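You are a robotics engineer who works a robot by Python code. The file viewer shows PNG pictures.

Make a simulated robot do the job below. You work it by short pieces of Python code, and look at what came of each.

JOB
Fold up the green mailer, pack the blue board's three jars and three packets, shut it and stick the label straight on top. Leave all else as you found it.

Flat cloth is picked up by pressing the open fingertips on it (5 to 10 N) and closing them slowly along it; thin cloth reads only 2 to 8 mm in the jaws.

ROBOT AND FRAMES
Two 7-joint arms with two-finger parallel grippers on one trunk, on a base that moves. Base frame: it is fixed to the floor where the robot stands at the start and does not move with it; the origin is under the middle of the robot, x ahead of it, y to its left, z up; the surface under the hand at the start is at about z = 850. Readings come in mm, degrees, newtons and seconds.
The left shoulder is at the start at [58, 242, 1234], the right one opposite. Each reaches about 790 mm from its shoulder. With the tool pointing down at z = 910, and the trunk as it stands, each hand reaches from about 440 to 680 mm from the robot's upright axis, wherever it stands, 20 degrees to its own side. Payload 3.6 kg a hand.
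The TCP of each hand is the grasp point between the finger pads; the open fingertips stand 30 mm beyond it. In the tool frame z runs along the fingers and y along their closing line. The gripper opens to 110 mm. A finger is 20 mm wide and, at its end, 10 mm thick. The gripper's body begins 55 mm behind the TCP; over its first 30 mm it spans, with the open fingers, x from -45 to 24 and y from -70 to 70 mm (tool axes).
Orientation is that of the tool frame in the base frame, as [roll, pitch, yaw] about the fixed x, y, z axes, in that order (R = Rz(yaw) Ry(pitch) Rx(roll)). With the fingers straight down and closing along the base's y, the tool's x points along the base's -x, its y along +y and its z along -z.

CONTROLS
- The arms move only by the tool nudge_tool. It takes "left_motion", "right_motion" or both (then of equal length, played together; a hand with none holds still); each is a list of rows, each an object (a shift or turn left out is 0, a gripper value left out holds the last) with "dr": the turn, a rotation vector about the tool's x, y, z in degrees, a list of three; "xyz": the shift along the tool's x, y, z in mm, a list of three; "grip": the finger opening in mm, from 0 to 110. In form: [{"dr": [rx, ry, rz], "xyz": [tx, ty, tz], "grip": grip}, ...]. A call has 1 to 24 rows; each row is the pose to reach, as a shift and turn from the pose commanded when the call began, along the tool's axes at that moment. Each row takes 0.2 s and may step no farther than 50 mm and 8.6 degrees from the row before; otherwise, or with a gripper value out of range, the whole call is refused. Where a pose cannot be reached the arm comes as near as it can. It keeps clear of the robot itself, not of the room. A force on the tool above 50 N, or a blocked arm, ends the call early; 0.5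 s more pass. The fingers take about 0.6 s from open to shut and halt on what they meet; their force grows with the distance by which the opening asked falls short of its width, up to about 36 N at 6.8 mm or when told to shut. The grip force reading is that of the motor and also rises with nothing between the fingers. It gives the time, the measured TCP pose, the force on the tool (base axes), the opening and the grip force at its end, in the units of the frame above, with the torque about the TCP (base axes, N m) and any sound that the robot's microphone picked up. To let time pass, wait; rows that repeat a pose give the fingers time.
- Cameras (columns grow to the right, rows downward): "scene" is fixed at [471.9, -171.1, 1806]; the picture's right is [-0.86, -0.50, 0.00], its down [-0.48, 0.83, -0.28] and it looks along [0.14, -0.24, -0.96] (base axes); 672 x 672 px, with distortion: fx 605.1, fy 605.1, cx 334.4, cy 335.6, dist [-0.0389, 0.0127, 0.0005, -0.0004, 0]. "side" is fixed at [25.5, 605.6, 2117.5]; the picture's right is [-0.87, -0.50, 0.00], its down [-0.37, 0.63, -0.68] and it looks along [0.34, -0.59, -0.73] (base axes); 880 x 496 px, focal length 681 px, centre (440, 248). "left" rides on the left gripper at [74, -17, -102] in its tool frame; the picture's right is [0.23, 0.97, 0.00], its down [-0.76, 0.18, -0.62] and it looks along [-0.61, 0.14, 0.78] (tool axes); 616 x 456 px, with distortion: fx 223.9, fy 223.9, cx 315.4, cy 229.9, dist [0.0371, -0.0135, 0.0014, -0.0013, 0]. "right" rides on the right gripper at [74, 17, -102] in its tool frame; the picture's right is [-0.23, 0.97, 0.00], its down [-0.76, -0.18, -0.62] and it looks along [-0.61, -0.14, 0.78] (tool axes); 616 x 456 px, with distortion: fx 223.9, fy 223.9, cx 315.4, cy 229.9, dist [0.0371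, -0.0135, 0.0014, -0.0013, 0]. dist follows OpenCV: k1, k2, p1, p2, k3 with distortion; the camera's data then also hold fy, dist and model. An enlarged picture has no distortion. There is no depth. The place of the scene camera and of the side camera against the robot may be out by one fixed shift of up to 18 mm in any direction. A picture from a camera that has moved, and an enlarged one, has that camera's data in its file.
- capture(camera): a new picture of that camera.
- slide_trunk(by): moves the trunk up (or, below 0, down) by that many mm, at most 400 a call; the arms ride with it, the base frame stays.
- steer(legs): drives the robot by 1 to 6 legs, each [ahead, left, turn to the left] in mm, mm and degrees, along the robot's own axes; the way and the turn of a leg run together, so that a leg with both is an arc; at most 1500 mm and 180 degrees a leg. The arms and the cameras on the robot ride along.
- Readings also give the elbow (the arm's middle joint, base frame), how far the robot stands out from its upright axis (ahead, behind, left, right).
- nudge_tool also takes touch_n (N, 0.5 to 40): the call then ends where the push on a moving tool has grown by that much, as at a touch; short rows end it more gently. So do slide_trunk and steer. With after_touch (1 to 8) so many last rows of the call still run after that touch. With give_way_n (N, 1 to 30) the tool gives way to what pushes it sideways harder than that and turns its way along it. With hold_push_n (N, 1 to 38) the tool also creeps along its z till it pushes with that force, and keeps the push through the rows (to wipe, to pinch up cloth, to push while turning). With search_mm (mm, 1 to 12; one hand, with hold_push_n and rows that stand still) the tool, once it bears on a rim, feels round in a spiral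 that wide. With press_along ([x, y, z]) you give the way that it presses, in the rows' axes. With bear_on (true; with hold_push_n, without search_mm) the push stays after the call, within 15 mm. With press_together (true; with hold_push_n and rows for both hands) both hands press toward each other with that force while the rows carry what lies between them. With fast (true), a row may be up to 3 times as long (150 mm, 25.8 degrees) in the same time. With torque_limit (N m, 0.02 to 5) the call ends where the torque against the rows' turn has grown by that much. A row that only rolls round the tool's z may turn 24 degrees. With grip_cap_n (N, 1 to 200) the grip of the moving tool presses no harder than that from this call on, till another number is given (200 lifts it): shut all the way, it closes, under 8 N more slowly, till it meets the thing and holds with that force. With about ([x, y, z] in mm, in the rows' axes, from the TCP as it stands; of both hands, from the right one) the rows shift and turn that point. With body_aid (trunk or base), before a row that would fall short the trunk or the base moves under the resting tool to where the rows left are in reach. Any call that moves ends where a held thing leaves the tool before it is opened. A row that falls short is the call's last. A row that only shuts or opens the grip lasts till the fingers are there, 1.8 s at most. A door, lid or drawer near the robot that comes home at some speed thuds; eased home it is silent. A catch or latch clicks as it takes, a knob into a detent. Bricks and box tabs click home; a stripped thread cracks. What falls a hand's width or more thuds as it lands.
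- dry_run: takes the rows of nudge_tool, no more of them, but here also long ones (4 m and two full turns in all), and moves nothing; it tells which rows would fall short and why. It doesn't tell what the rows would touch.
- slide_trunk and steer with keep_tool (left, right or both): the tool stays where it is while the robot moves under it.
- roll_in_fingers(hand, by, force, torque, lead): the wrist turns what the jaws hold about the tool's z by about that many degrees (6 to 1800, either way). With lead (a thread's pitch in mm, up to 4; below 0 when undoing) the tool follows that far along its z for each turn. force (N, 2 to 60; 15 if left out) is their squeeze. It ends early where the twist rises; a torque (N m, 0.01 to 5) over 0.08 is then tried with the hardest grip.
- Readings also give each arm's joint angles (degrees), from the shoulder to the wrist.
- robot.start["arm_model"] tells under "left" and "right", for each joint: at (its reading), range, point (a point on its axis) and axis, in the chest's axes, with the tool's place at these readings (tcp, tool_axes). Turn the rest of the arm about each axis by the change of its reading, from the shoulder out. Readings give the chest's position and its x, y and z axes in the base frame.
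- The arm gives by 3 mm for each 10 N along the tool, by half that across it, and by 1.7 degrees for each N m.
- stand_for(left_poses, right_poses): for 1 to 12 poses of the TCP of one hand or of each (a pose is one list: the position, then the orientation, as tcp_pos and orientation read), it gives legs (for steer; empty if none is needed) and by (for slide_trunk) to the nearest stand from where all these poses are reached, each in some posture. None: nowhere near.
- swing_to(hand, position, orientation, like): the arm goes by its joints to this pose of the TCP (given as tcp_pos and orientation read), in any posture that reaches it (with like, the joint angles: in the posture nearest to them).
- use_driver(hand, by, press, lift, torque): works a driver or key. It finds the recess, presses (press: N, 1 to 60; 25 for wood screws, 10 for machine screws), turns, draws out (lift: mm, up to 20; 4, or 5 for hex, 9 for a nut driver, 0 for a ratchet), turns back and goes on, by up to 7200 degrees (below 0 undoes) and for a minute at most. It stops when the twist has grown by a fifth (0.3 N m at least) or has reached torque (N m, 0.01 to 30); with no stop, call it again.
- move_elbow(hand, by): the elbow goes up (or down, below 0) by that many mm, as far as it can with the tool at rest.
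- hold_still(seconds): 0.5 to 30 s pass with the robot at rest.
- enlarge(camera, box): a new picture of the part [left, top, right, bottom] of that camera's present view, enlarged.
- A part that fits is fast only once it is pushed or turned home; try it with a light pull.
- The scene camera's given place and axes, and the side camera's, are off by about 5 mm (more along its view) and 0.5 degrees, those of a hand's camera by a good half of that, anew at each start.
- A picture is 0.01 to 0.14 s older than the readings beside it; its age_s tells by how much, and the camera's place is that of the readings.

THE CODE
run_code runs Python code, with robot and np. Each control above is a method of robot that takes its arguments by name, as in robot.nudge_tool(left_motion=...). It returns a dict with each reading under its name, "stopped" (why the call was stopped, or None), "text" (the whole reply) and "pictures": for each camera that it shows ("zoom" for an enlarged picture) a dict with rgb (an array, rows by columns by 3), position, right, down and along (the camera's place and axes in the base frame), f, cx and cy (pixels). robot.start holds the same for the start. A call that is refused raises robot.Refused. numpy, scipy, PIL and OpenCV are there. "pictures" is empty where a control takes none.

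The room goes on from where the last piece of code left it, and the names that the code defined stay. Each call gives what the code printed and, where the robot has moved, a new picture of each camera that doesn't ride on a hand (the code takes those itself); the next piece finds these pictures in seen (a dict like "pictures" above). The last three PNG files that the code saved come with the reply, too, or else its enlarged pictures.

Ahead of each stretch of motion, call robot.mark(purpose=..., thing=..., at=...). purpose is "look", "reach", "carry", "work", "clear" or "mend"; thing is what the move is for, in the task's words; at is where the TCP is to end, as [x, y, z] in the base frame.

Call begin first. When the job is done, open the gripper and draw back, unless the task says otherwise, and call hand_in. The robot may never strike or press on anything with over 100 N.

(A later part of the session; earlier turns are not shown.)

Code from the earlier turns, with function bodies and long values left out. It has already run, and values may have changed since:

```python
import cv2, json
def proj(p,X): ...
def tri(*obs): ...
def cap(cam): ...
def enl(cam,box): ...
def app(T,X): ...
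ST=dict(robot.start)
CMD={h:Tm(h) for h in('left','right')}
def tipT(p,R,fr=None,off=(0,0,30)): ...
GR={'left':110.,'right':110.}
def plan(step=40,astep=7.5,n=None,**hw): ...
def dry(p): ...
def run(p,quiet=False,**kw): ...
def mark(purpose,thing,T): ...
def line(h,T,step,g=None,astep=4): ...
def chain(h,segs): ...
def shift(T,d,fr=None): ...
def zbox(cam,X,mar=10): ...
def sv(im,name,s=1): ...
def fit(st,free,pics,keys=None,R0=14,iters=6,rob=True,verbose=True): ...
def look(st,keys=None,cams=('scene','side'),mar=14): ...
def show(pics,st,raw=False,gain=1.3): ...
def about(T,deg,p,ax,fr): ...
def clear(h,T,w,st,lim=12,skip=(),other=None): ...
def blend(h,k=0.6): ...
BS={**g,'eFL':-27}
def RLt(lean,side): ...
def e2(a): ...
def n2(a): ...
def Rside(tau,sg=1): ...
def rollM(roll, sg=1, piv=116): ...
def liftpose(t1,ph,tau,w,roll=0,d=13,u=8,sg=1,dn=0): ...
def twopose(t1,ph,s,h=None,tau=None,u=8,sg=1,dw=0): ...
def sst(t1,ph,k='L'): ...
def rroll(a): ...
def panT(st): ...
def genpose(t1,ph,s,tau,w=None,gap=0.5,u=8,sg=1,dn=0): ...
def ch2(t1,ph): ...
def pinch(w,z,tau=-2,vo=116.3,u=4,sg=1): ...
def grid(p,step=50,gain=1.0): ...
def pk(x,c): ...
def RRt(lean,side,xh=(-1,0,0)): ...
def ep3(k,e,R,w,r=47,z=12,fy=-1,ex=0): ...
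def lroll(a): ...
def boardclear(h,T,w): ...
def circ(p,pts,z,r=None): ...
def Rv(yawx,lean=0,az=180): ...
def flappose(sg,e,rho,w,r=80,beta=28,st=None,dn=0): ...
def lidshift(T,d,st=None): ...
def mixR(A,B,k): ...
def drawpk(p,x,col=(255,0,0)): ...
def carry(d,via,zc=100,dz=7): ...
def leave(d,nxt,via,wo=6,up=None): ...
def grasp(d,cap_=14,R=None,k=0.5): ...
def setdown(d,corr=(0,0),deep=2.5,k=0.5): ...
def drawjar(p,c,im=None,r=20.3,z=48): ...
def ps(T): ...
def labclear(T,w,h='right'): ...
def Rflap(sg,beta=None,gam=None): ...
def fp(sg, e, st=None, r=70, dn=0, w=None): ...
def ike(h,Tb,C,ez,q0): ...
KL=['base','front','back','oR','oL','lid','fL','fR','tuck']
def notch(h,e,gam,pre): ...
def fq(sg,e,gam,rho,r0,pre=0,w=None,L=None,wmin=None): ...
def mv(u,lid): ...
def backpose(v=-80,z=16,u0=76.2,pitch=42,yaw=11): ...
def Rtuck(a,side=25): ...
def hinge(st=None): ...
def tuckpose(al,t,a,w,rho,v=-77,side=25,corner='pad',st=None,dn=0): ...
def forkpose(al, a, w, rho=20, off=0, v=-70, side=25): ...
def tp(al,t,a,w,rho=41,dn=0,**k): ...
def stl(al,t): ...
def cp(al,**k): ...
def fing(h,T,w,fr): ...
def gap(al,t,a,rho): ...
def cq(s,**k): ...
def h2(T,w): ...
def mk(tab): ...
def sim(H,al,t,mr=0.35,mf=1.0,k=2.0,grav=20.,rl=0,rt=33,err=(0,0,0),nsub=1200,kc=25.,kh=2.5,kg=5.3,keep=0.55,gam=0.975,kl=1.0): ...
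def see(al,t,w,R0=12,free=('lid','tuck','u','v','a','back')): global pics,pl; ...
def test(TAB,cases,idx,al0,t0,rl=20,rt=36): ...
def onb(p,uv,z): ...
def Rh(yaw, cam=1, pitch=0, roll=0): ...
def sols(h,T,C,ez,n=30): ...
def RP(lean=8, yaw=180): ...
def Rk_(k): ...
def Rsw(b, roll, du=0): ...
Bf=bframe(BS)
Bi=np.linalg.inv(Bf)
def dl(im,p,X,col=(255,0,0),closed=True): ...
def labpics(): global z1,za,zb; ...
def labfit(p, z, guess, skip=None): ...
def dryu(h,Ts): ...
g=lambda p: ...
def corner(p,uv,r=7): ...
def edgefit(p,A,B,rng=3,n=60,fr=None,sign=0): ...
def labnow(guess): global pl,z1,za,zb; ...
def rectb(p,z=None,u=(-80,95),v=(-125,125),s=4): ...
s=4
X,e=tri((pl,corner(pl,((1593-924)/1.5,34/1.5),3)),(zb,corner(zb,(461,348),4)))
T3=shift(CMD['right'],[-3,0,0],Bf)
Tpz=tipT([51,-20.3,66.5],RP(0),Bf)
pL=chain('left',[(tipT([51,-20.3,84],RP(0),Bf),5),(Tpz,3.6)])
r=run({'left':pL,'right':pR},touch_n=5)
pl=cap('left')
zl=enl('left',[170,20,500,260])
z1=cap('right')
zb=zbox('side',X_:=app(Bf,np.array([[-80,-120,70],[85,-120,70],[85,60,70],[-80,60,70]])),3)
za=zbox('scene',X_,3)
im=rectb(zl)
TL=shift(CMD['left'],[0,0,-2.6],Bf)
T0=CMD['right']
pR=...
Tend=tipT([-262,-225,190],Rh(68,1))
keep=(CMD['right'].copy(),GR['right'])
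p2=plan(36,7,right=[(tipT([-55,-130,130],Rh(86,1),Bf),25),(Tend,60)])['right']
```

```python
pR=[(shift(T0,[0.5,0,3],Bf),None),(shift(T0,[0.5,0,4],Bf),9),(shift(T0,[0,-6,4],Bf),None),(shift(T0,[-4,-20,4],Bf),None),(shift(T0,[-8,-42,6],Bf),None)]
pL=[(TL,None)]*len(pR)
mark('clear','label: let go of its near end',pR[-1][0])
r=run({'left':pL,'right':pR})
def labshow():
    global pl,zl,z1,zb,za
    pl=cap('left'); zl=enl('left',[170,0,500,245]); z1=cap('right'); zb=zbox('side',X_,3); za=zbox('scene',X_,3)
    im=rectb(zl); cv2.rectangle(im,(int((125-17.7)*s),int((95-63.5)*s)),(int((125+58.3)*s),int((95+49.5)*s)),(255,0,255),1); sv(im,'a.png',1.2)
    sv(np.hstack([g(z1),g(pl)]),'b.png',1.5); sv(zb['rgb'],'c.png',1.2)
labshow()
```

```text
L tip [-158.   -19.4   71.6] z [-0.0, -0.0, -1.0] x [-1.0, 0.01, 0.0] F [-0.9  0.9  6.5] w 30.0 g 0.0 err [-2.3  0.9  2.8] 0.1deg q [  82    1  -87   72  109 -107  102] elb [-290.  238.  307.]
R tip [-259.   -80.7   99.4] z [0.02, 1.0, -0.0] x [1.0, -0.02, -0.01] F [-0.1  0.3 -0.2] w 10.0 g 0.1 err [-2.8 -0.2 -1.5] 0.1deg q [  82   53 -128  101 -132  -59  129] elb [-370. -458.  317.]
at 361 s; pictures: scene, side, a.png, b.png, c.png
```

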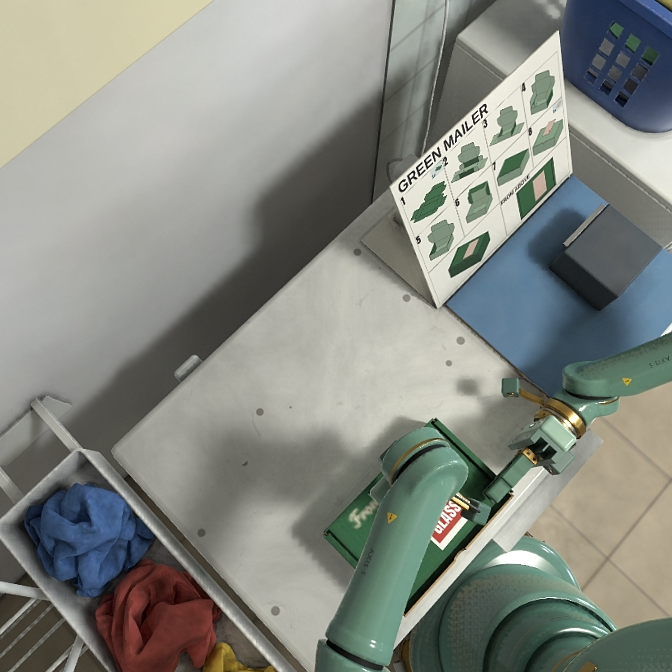

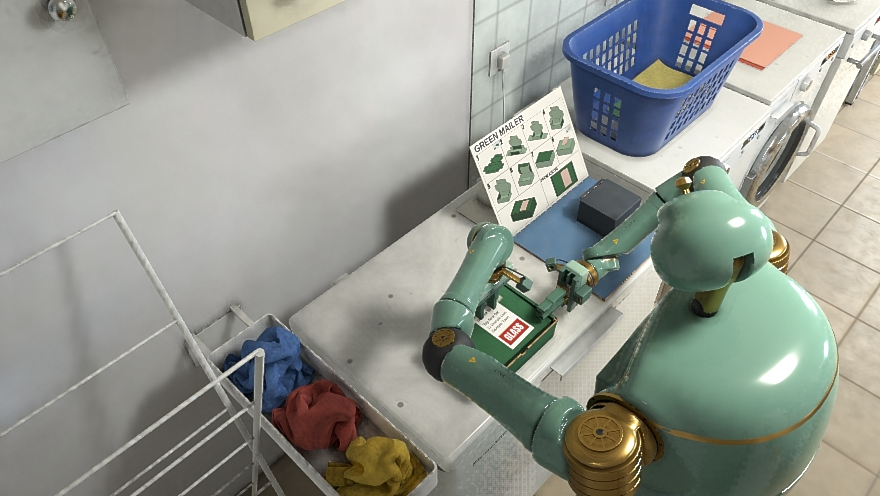

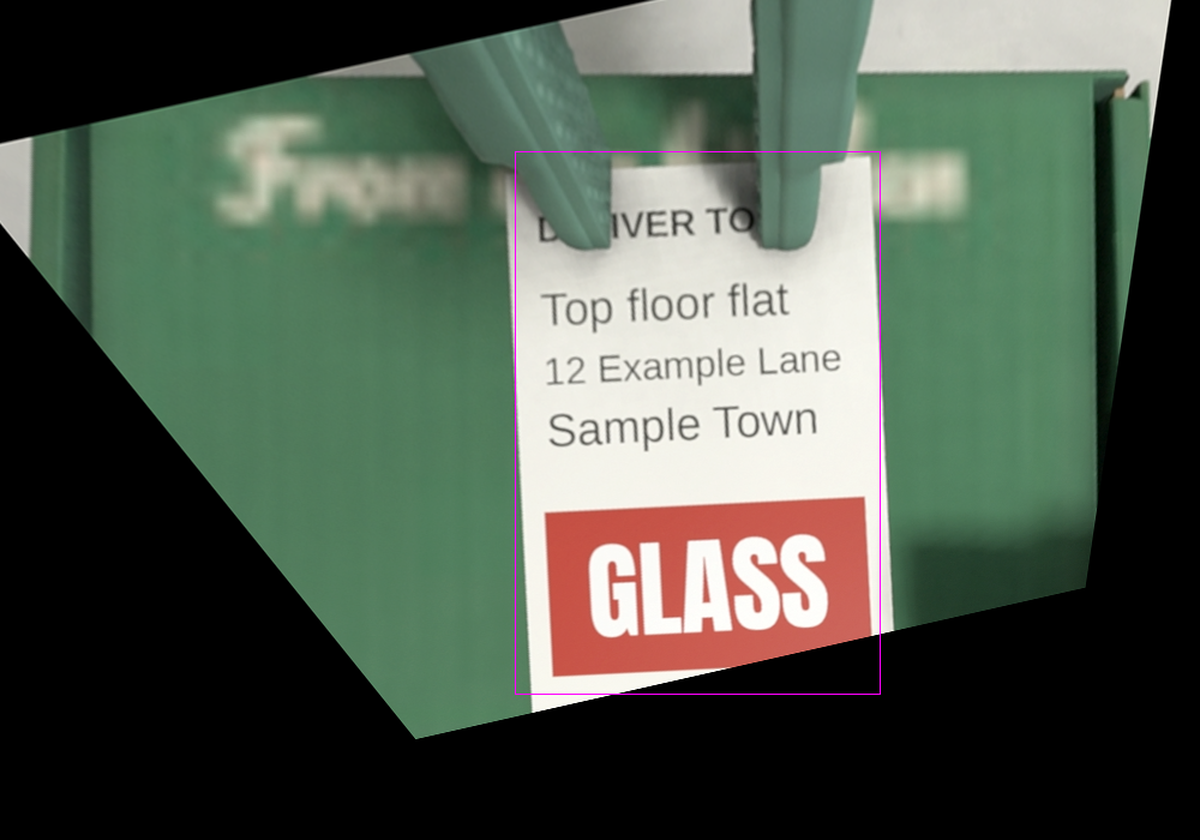

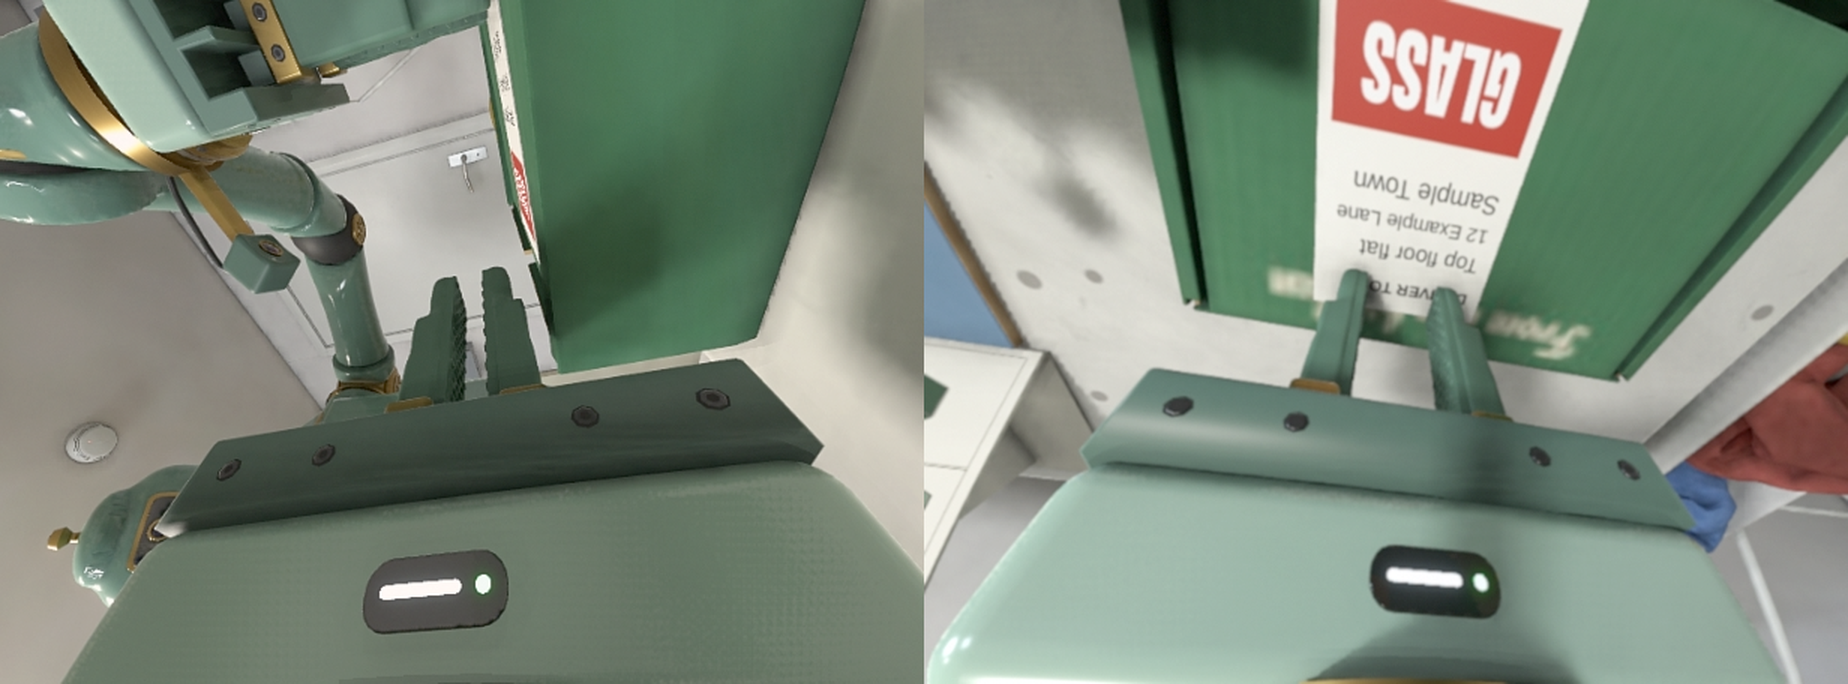

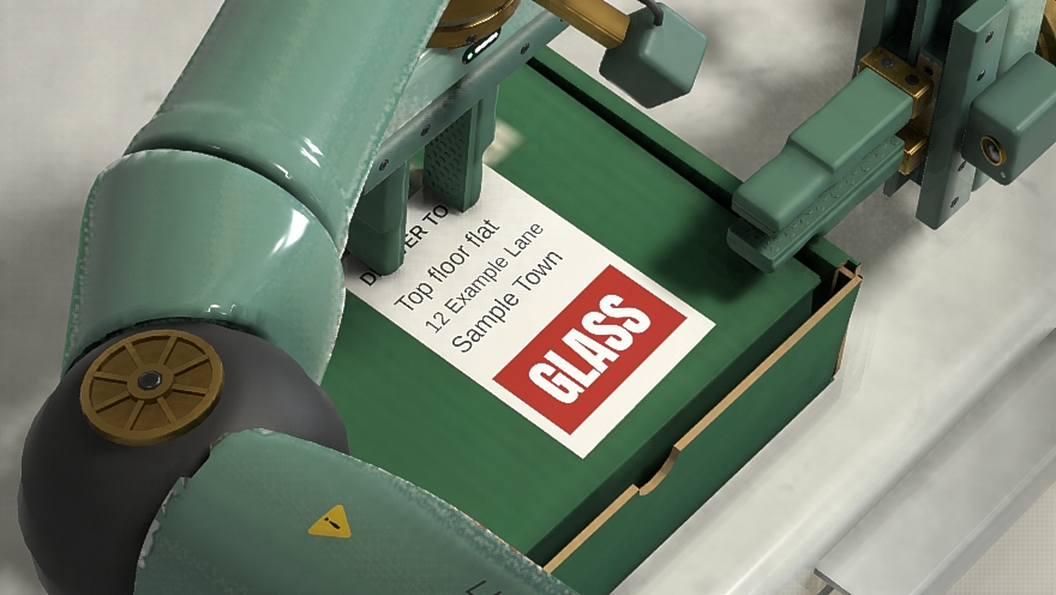

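```python
def zl_(u): return 70.4+(u-80)*np.tan(np.radians(1.6))
def labang(P_,u0=-25,u1=35,vl=16,vr=-59):
    a=edgefit(P_,[u0,vl,zl_(u0)+.3],[u1,vl,zl_(u1)+.3],6,40,sign=-1); b=edgefit(P_,[u0,vr,zl_(u0)+.3],[u1,vr,zl_(u1)+.3],6,40,sign=1); return a,b
print('left cam',labang(zl),'lid right',edgefit(zl,[0,-103,zl_(0)],[70,-103,zl_(70)],3,sign=1),'lid left',edgefit(zl,[15,106,zl_(15)],[60,106,zl_(60)],3,sign=-1),'back',edgefit(zl,[81,-100,70],[81,-60,70]))
print('side cam',labang(zb,-45,30),'near edge',edgefit(zb,[-52,-55,zl_(-52)+.3],[-52,10,zl_(-52)+.3],5,sign=-1),'crease',edgefit(zb,[-65.5,-90,66.5],[-65.5,40,66.5],3),'lid right',edgefit(zb,[0,-105,zl_(0)],[60,-105,zl_(60)],3,sign=1))
```

```text
left cam ((np.float64(1.13), 2.92, 1.0), (np.float64(-0.0), 0.0, 0.28)) lid right (np.float64(-0.19), 0.45, 1.0) lid left (np.float64(-0.08), 0.69, 0.7) back (np.float64(0.54), 0.48, 1.0)
side cam ((np.float64(-1.87), 2.53, 1.0), (np.float64(-3.09), 2.48, 1.0)) near edge (np.float64(2.95), 2.56, 1.0) crease (np.float64(1.77), 0.25, 1.0) lid right (np.float64(-0.94), 0.17, 1.0)
at 361 s; pictures: none, as the robot has not moved
```

```python
pc=app(Bi@CMD['left'],[0,0,30]); TL0_=CMD['left'].copy()
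p=[(about(TL0_,a,pc,[0,0,1],Bf),None) for a in(-0.8,-1.6,-2.4)]
mark('mend','label: turn it back square',p[-1][0])
r=run({'left':p}); print(ST['left_torque'])
labshow()
def labrep():
    print('left cam',labang(zl),'lid right',edgefit(zl,[0,-103,zl_(0)],[70,-103,zl_(70)],3,sign=1),'back',edgefit(zl,[81,-100,70],[81,-60,70]))
    print('side cam',labang(zb,-45,30),'near edge',edgefit(zb,[-50,-55,zl_(-52)+.3],[-50,10,zl_(-52)+.3],7,sign=1),'crease',edgefit(zb,[-65.5,-90,66.5],[-65.5,40,66.5],3),'lid right',edgefit(zb,[0,-105,zl_(0)],[60,-105,zl_(60)],3,sign=1))
labrep()
```

```text
L tip [-157.9  -19.3   71.7] z [0.0, -0.0, -1.0] x [-1.0, 0.04, -0.0] F [1.  0.2 5.9] w 30.0 g 0.1 err [-2.3  1.   2.9] 0.6deg q [  82    1  -86   72  109 -107  100] elb [-291.  239.  308.]
[-0.01, -0.05, 0.06]
left cam ((np.float64(-0.15), 2.88, 1.0), (np.float64(-0.95), 2.71, 1.0)) lid right (np.float64(-1.02), 0.36, 1.0) back (np.float64(1.16), 0.47, 1.0)
side cam ((np.float64(-1.88), 2.52, 1.0), (np.float64(-3.1), 2.49, 1.0)) near edge (np.float64(-4.41), 2.6, 0.97) crease (np.float64(1.76), 0.25, 1.0) lid right (np.float64(-0.94), 0.18, 1.0)
at 361 s; pictures: scene, side, a.png, b.png, c.png
```

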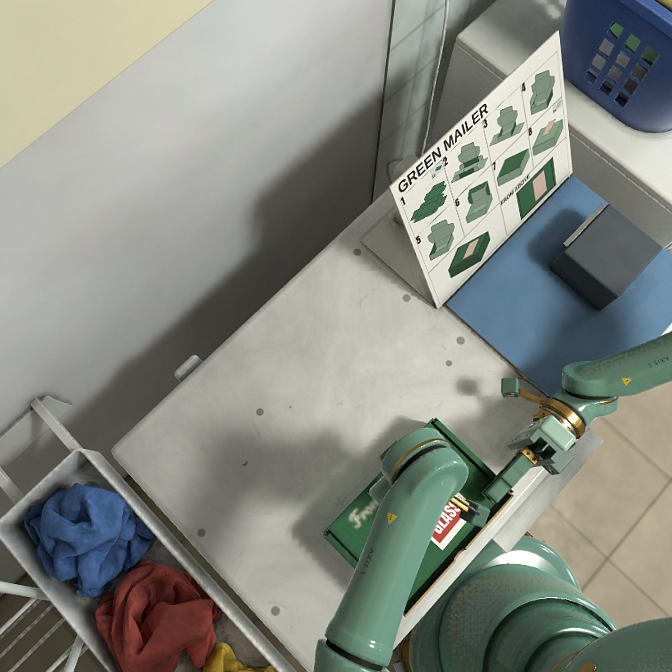

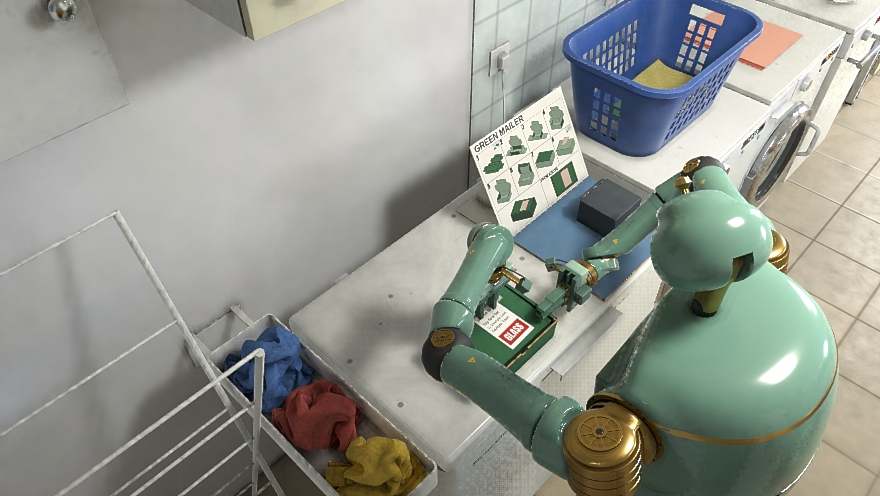

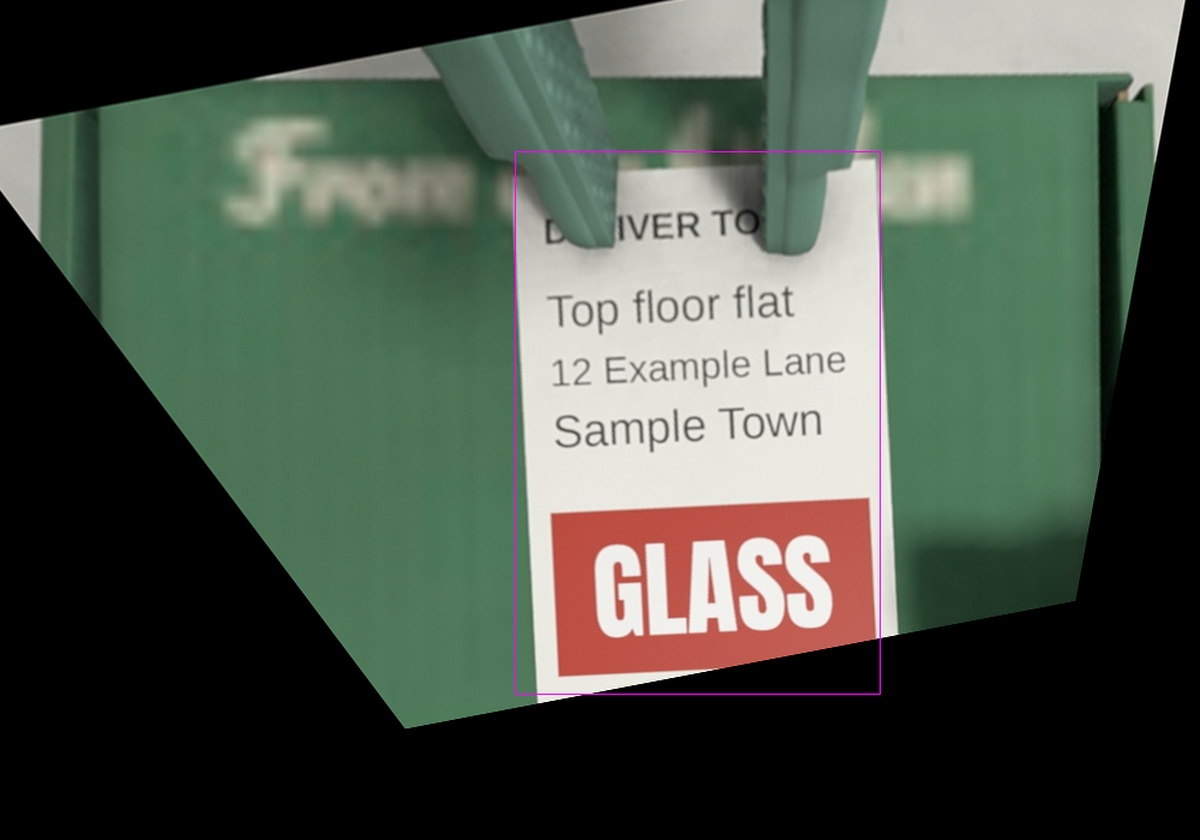

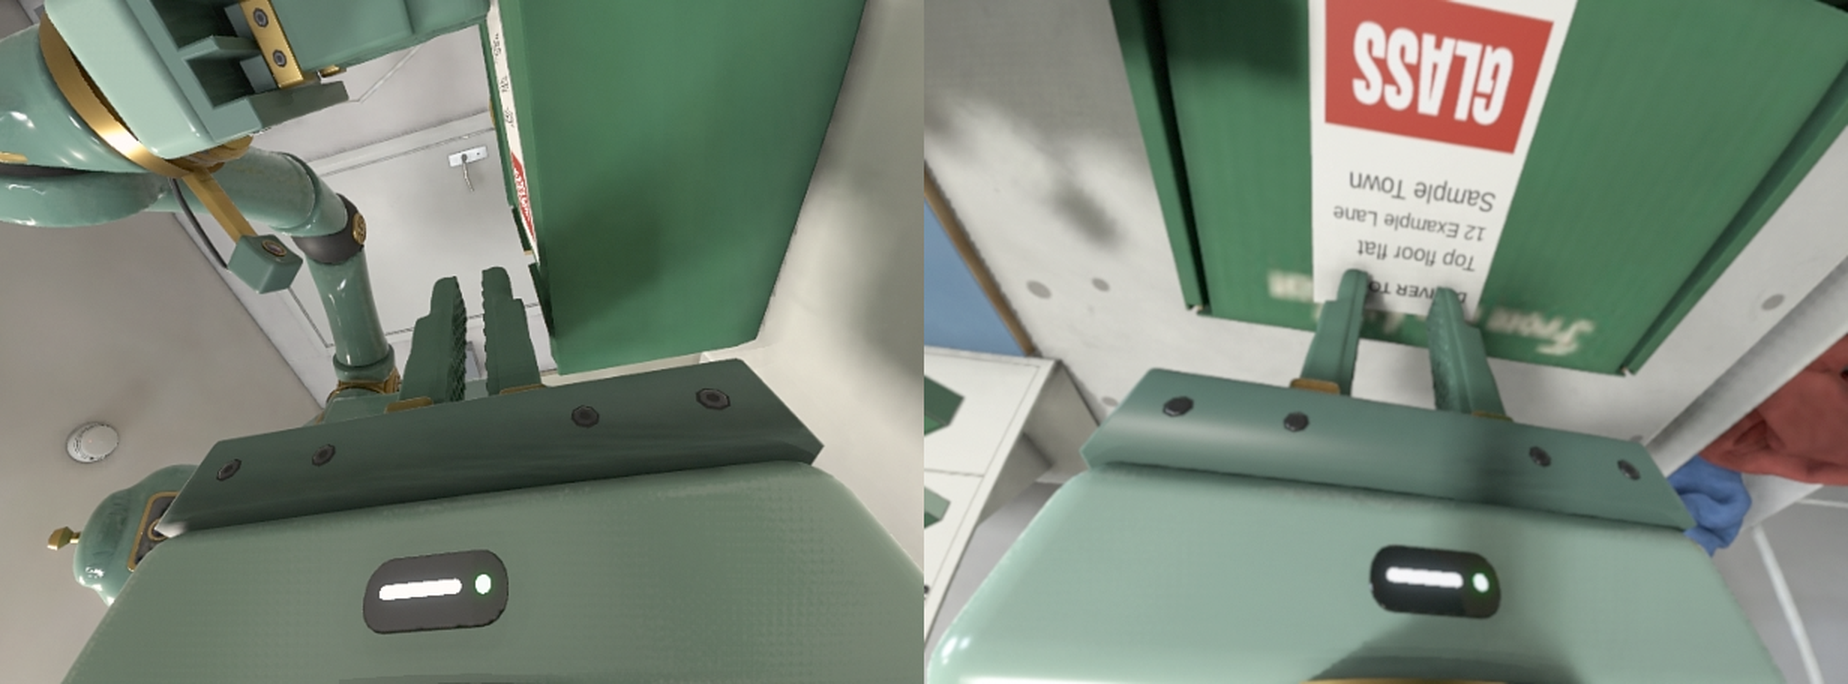

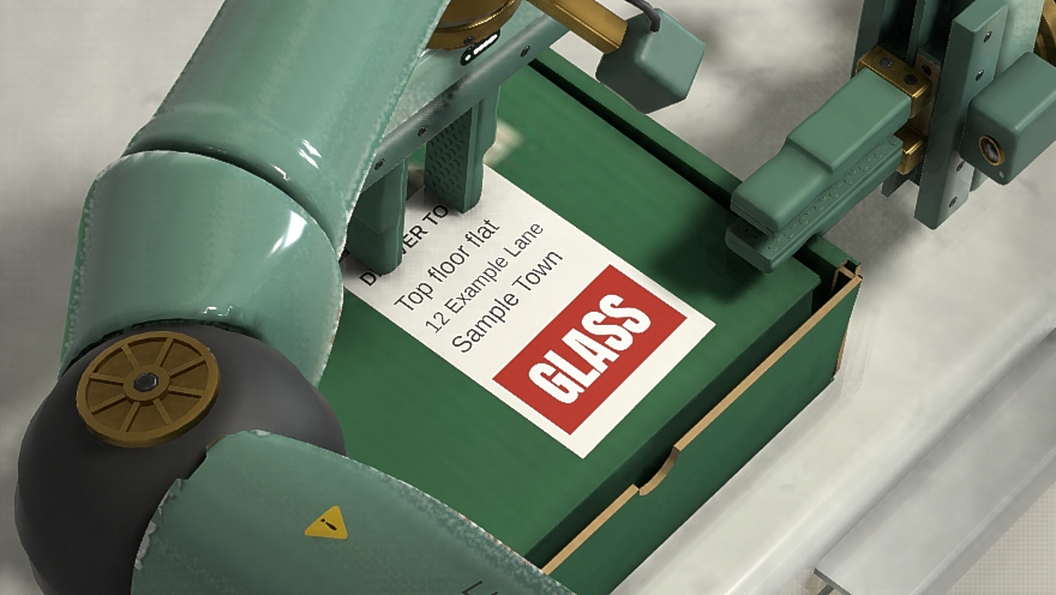

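```python
blend('right',0.5)
pR=plan(36,7,right=[(tipT([-56,-130,130],Rh(86,1),Bf),25),(Tend,60)])['right']; n=len(pR)
TW0=CMD['left'].copy(); dW=np.array([-np.cos(np.radians(2.3)),-np.sin(np.radians(2.3)),-np.tan(np.radians(1.6))])
pL=[(shift(TW0,dW*22*(k+1)/n+[0,0,0.3],Bf),None) for k in range(n)]
mark('work','label: smooth it on',shift(TW0,dW*92,Bf))
r=run({'left':pL,'right':pR})
labshow(); labrep()
```

```text
L tip [-178.5  -20.2   70.8] z [0.01, -0.0, -1.0] x [-1.0, 0.05, -0.01] F [ 1.6  0.6 10.4] w 30.4 g 0.1 err [-1.   0.8  2.3] 0.6deg q [  81    2  -88   78  109 -107  104] elb [-294.  248.  308.]
R tip [-261.3 -224.2  191.7] z [0.38, 0.93, -0.0] x [0.93, -0.38, 0.01] F [ 0.5 -1.  -0.7] w 59.9 g 0.0 err [0.6 0.8 1.8] 0.4deg q [  92   90 -127  118 -144  -53  140] elb [-539. -545.  367.]
left cam ((np.float64(0.77), 2.55, 1.0), (np.float64(0.44), 2.43, 1.0)) lid right (np.float64(0.18), 0.14, 0.97) back (np.float64(0.35), -7.21, 0.33)
side cam ((np.float64(-1.51), 2.18, 1.0), (np.float64(-2.75), 2.13, 1.0)) near edge (np.float64(3.76), 2.26, 0.97) crease (np.float64(-2.36), 1.3, 0.55) lid right (np.float64(-1.18), -0.12, 0.8)
at 363 s; pictures: scene, side, a.png, b.png, c.png
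```

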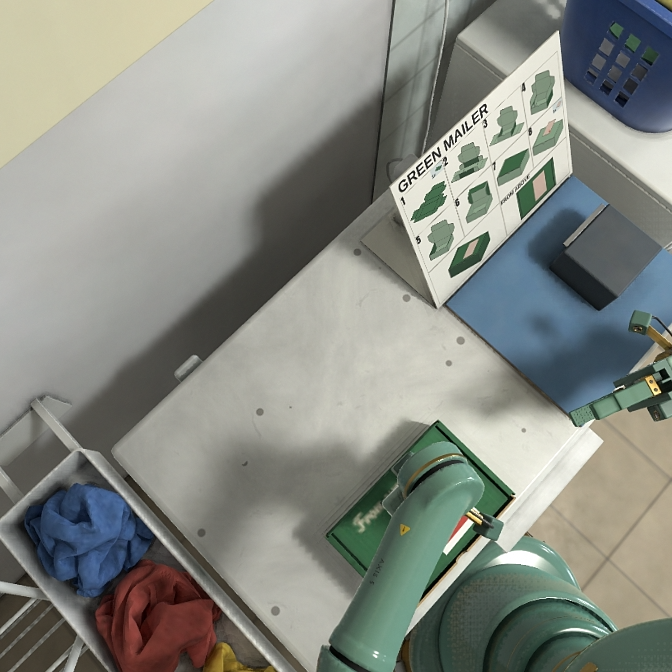

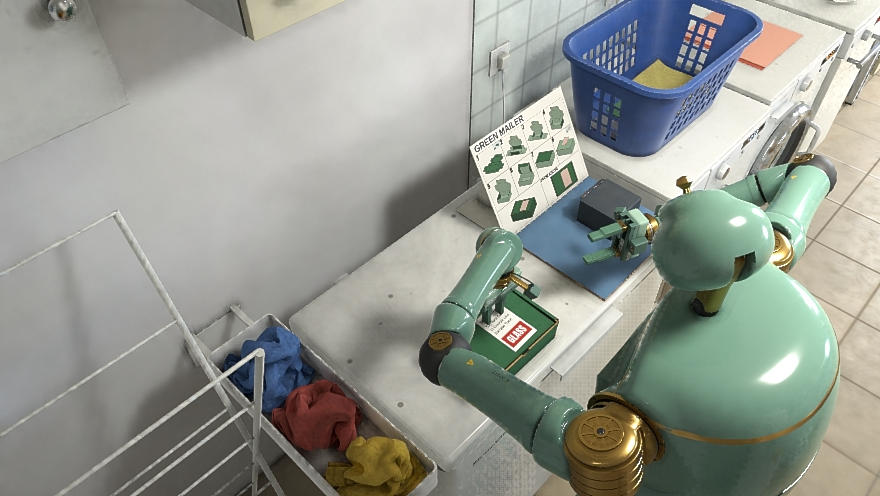

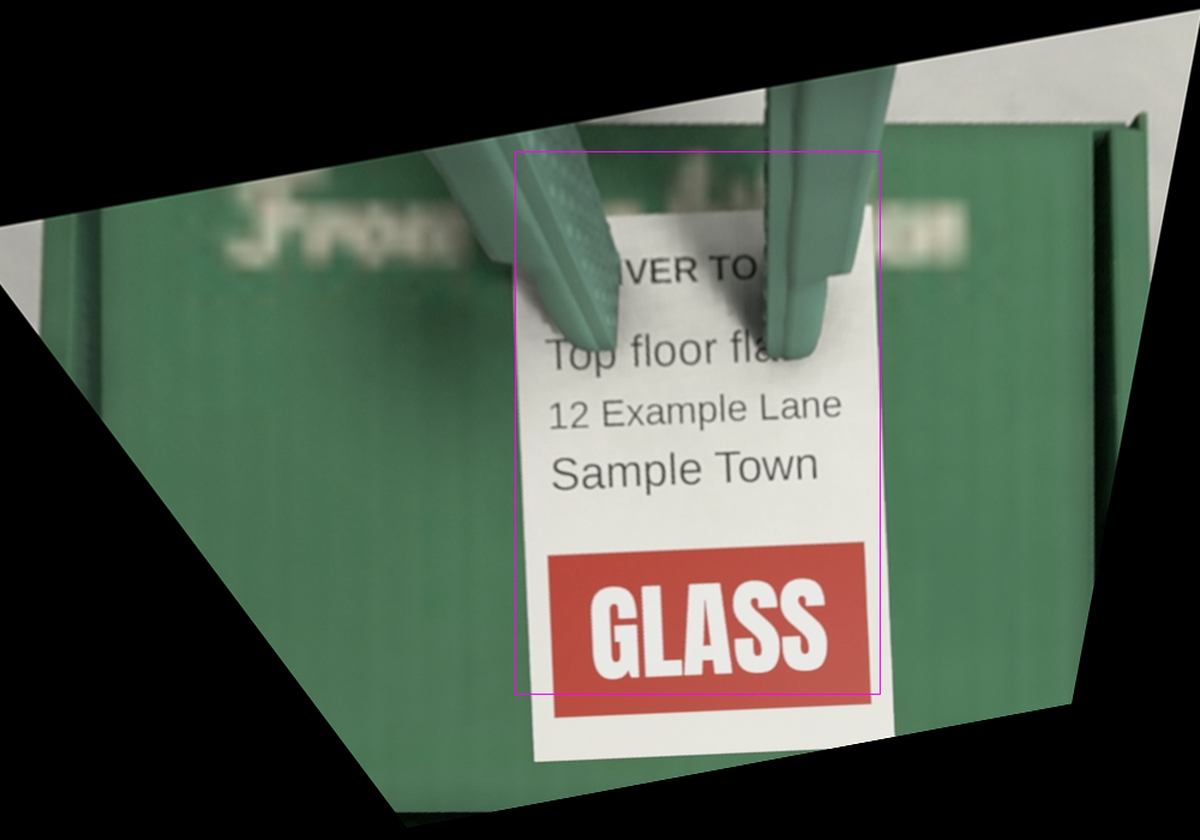

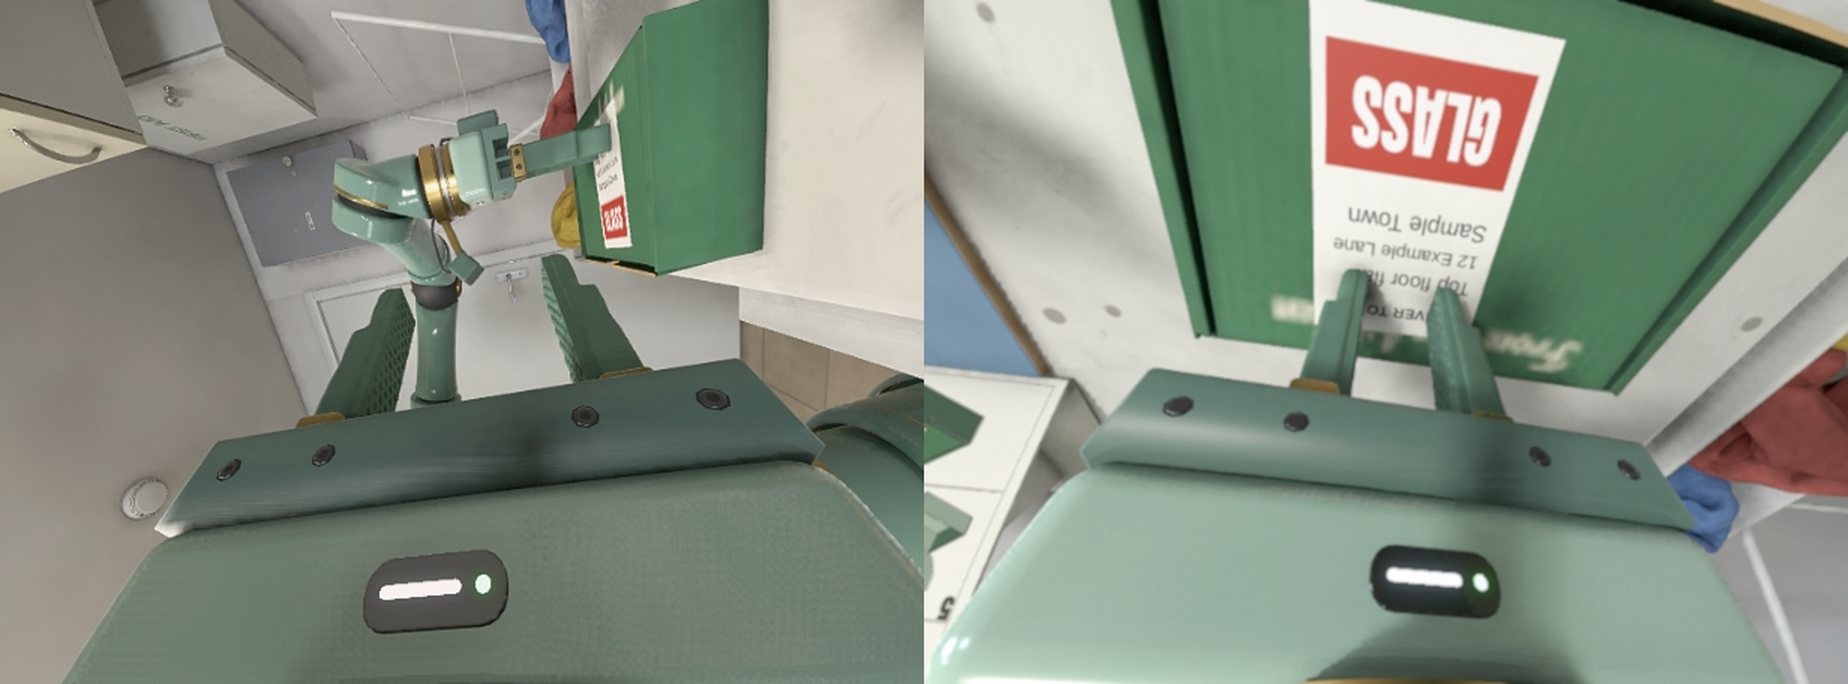

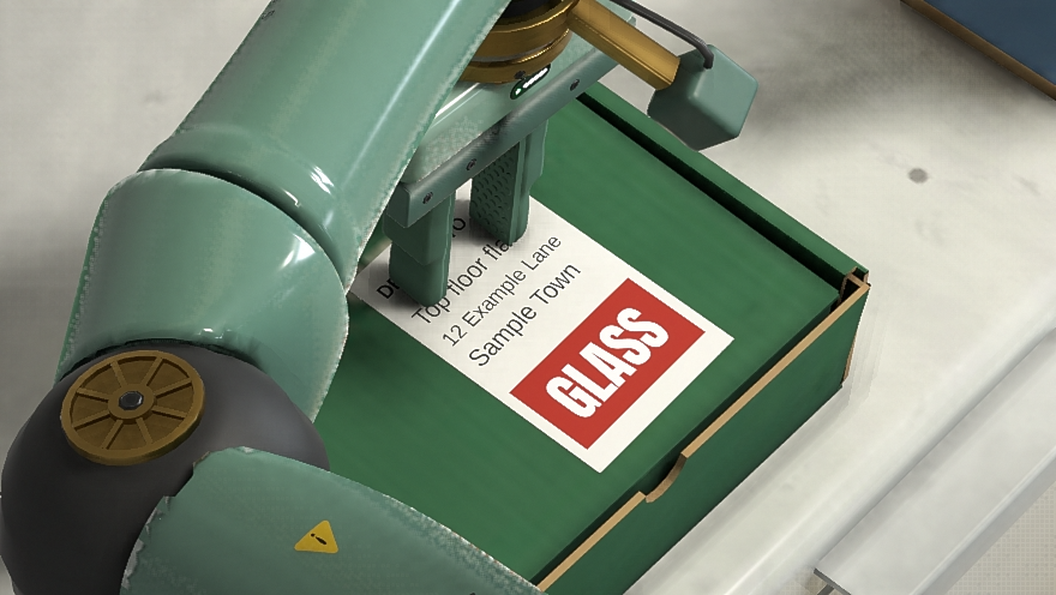

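```python
st=dict(BS); st.update(u=BS['u']-4,back=89,lid=92.6); pics=look(st)
S2=fit(st,['u','v','a','back','lid','front'],pics+[pl,z1],KL,R0=6); S2=fit(S2,['u','v','a','back','lid','front'],pics+[pl,z1],KL,R0=3); print(S2['lid']+S2['back'])
show([pics[0],pics[1],z1],S2,raw=True,gain=1.5)
```

```text
fit {'u': -209.0, 'v': 0.2, 'a': -1.1, 'back': 91.5, 'lid': 90.7, 'front': 85.8} n 533 inl 0.83
fit {'u': -208.8, 'v': 0.7, 'a': -1.1, 'back': 90.8, 'lid': 90.0, 'front': 85.7} n 533 inl 0.86
180.8
at 363 s; pictures: a.png, b.png, c.png
```

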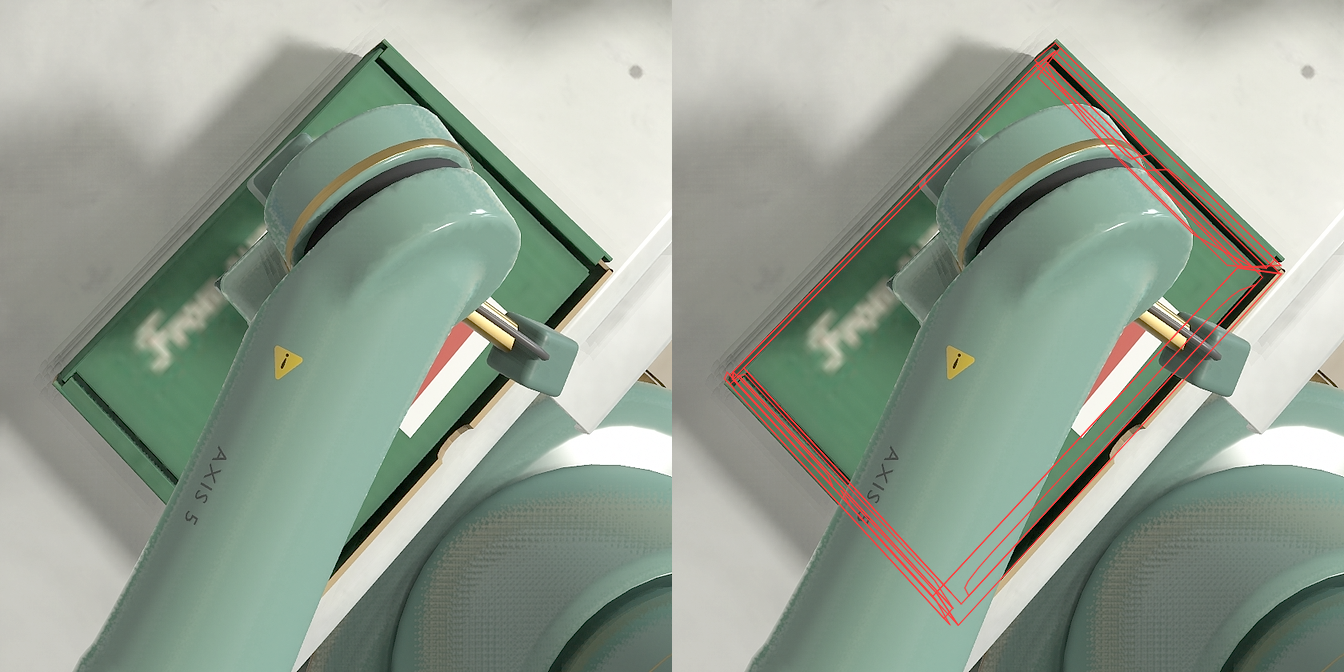

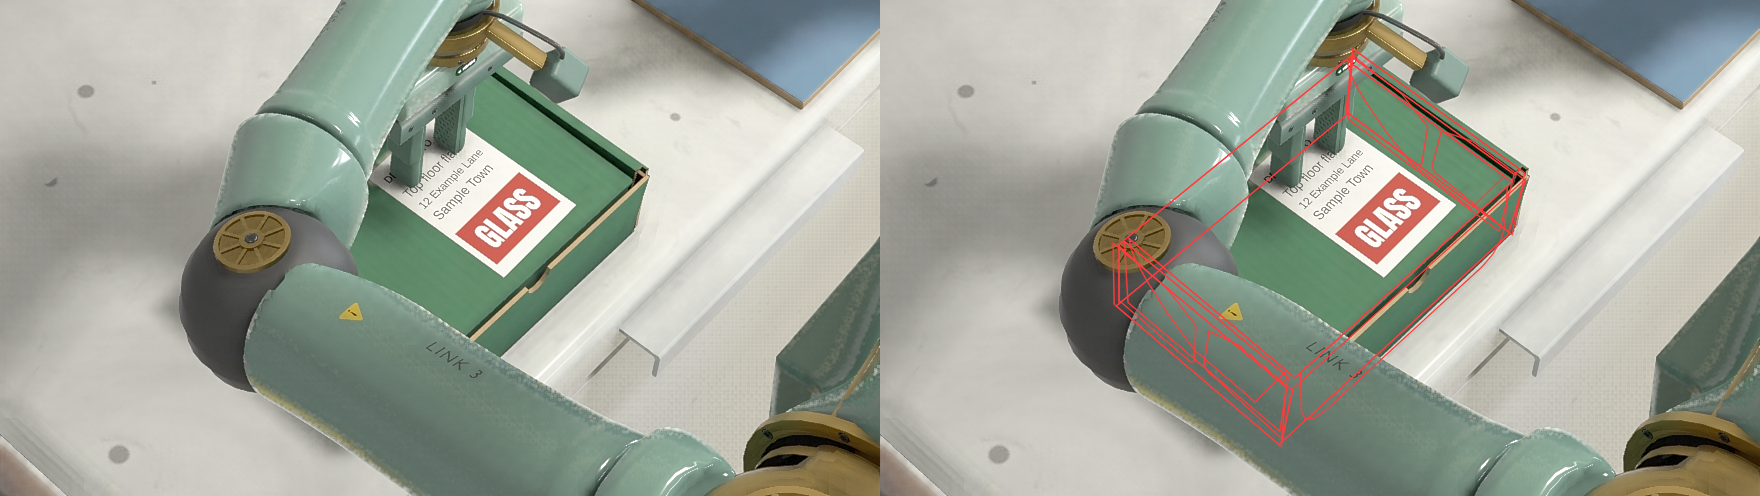

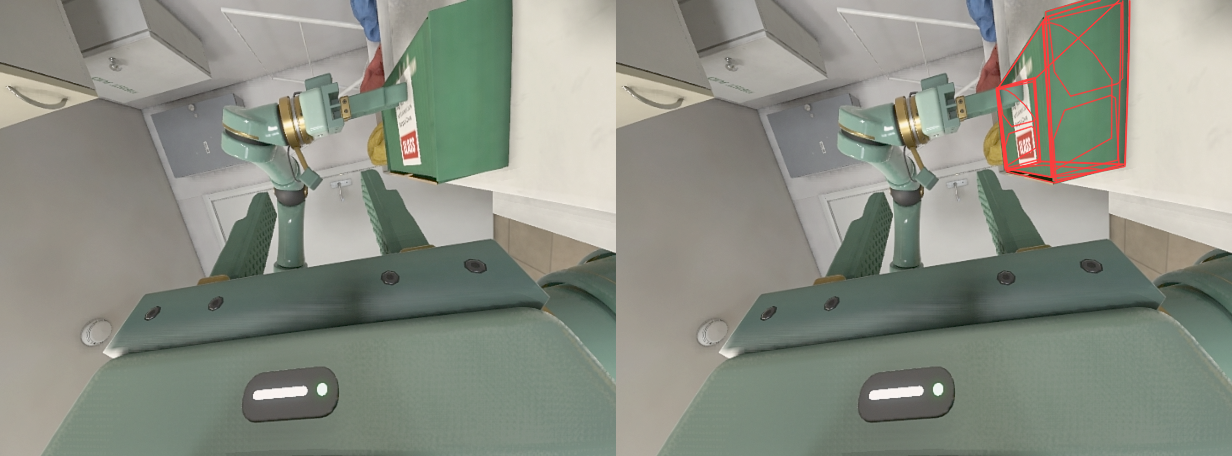

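```python
TW1=CMD['left'].copy(); dW=np.array([-np.cos(np.radians(2)),-np.sin(np.radians(2)),-np.tan(np.radians(1.0))])
pL=[(shift(TW1,dW*77*(k+1)/9+[0,0,1.0],Bf),None) for k in range(9)]
mark('work','label: smooth it on',pL[-1][0])
r=run({'left':pL},hold_push_n=6); print(r.get('stopped'))
pl=cap('left'); z1=cap('right'); pics=look(S2)
S2=fit(S2,['u','v','a','back','lid','front'],pics+[pl,z1],KL,R0=5); print(S2['lid']+S2['back'])
show([pics[0],pics[1],pl],S2,raw=True,gain=1.5)
```

```text
L tip [-254.   -22.9   70.5] z [0.01, -0.0, -1.0] x [-1.0, 0.05, -0.01] F [ 2.4 -0.7  6.2] w 30.1 g 0.1 err [ 0.3 -0.1  1.9] 0.0deg q [  82    6  -93   96  109 -106  120] elb [-289.  262.  310.]
None
fit {'u': -209.4, 'v': 0.5, 'a': -3.4, 'back': 90.1, 'lid': 91.0, 'front': 89.9} n 297 inl 0.80
181.1
at 365 s; pictures: scene, side, a.png, b.png, c.png
```

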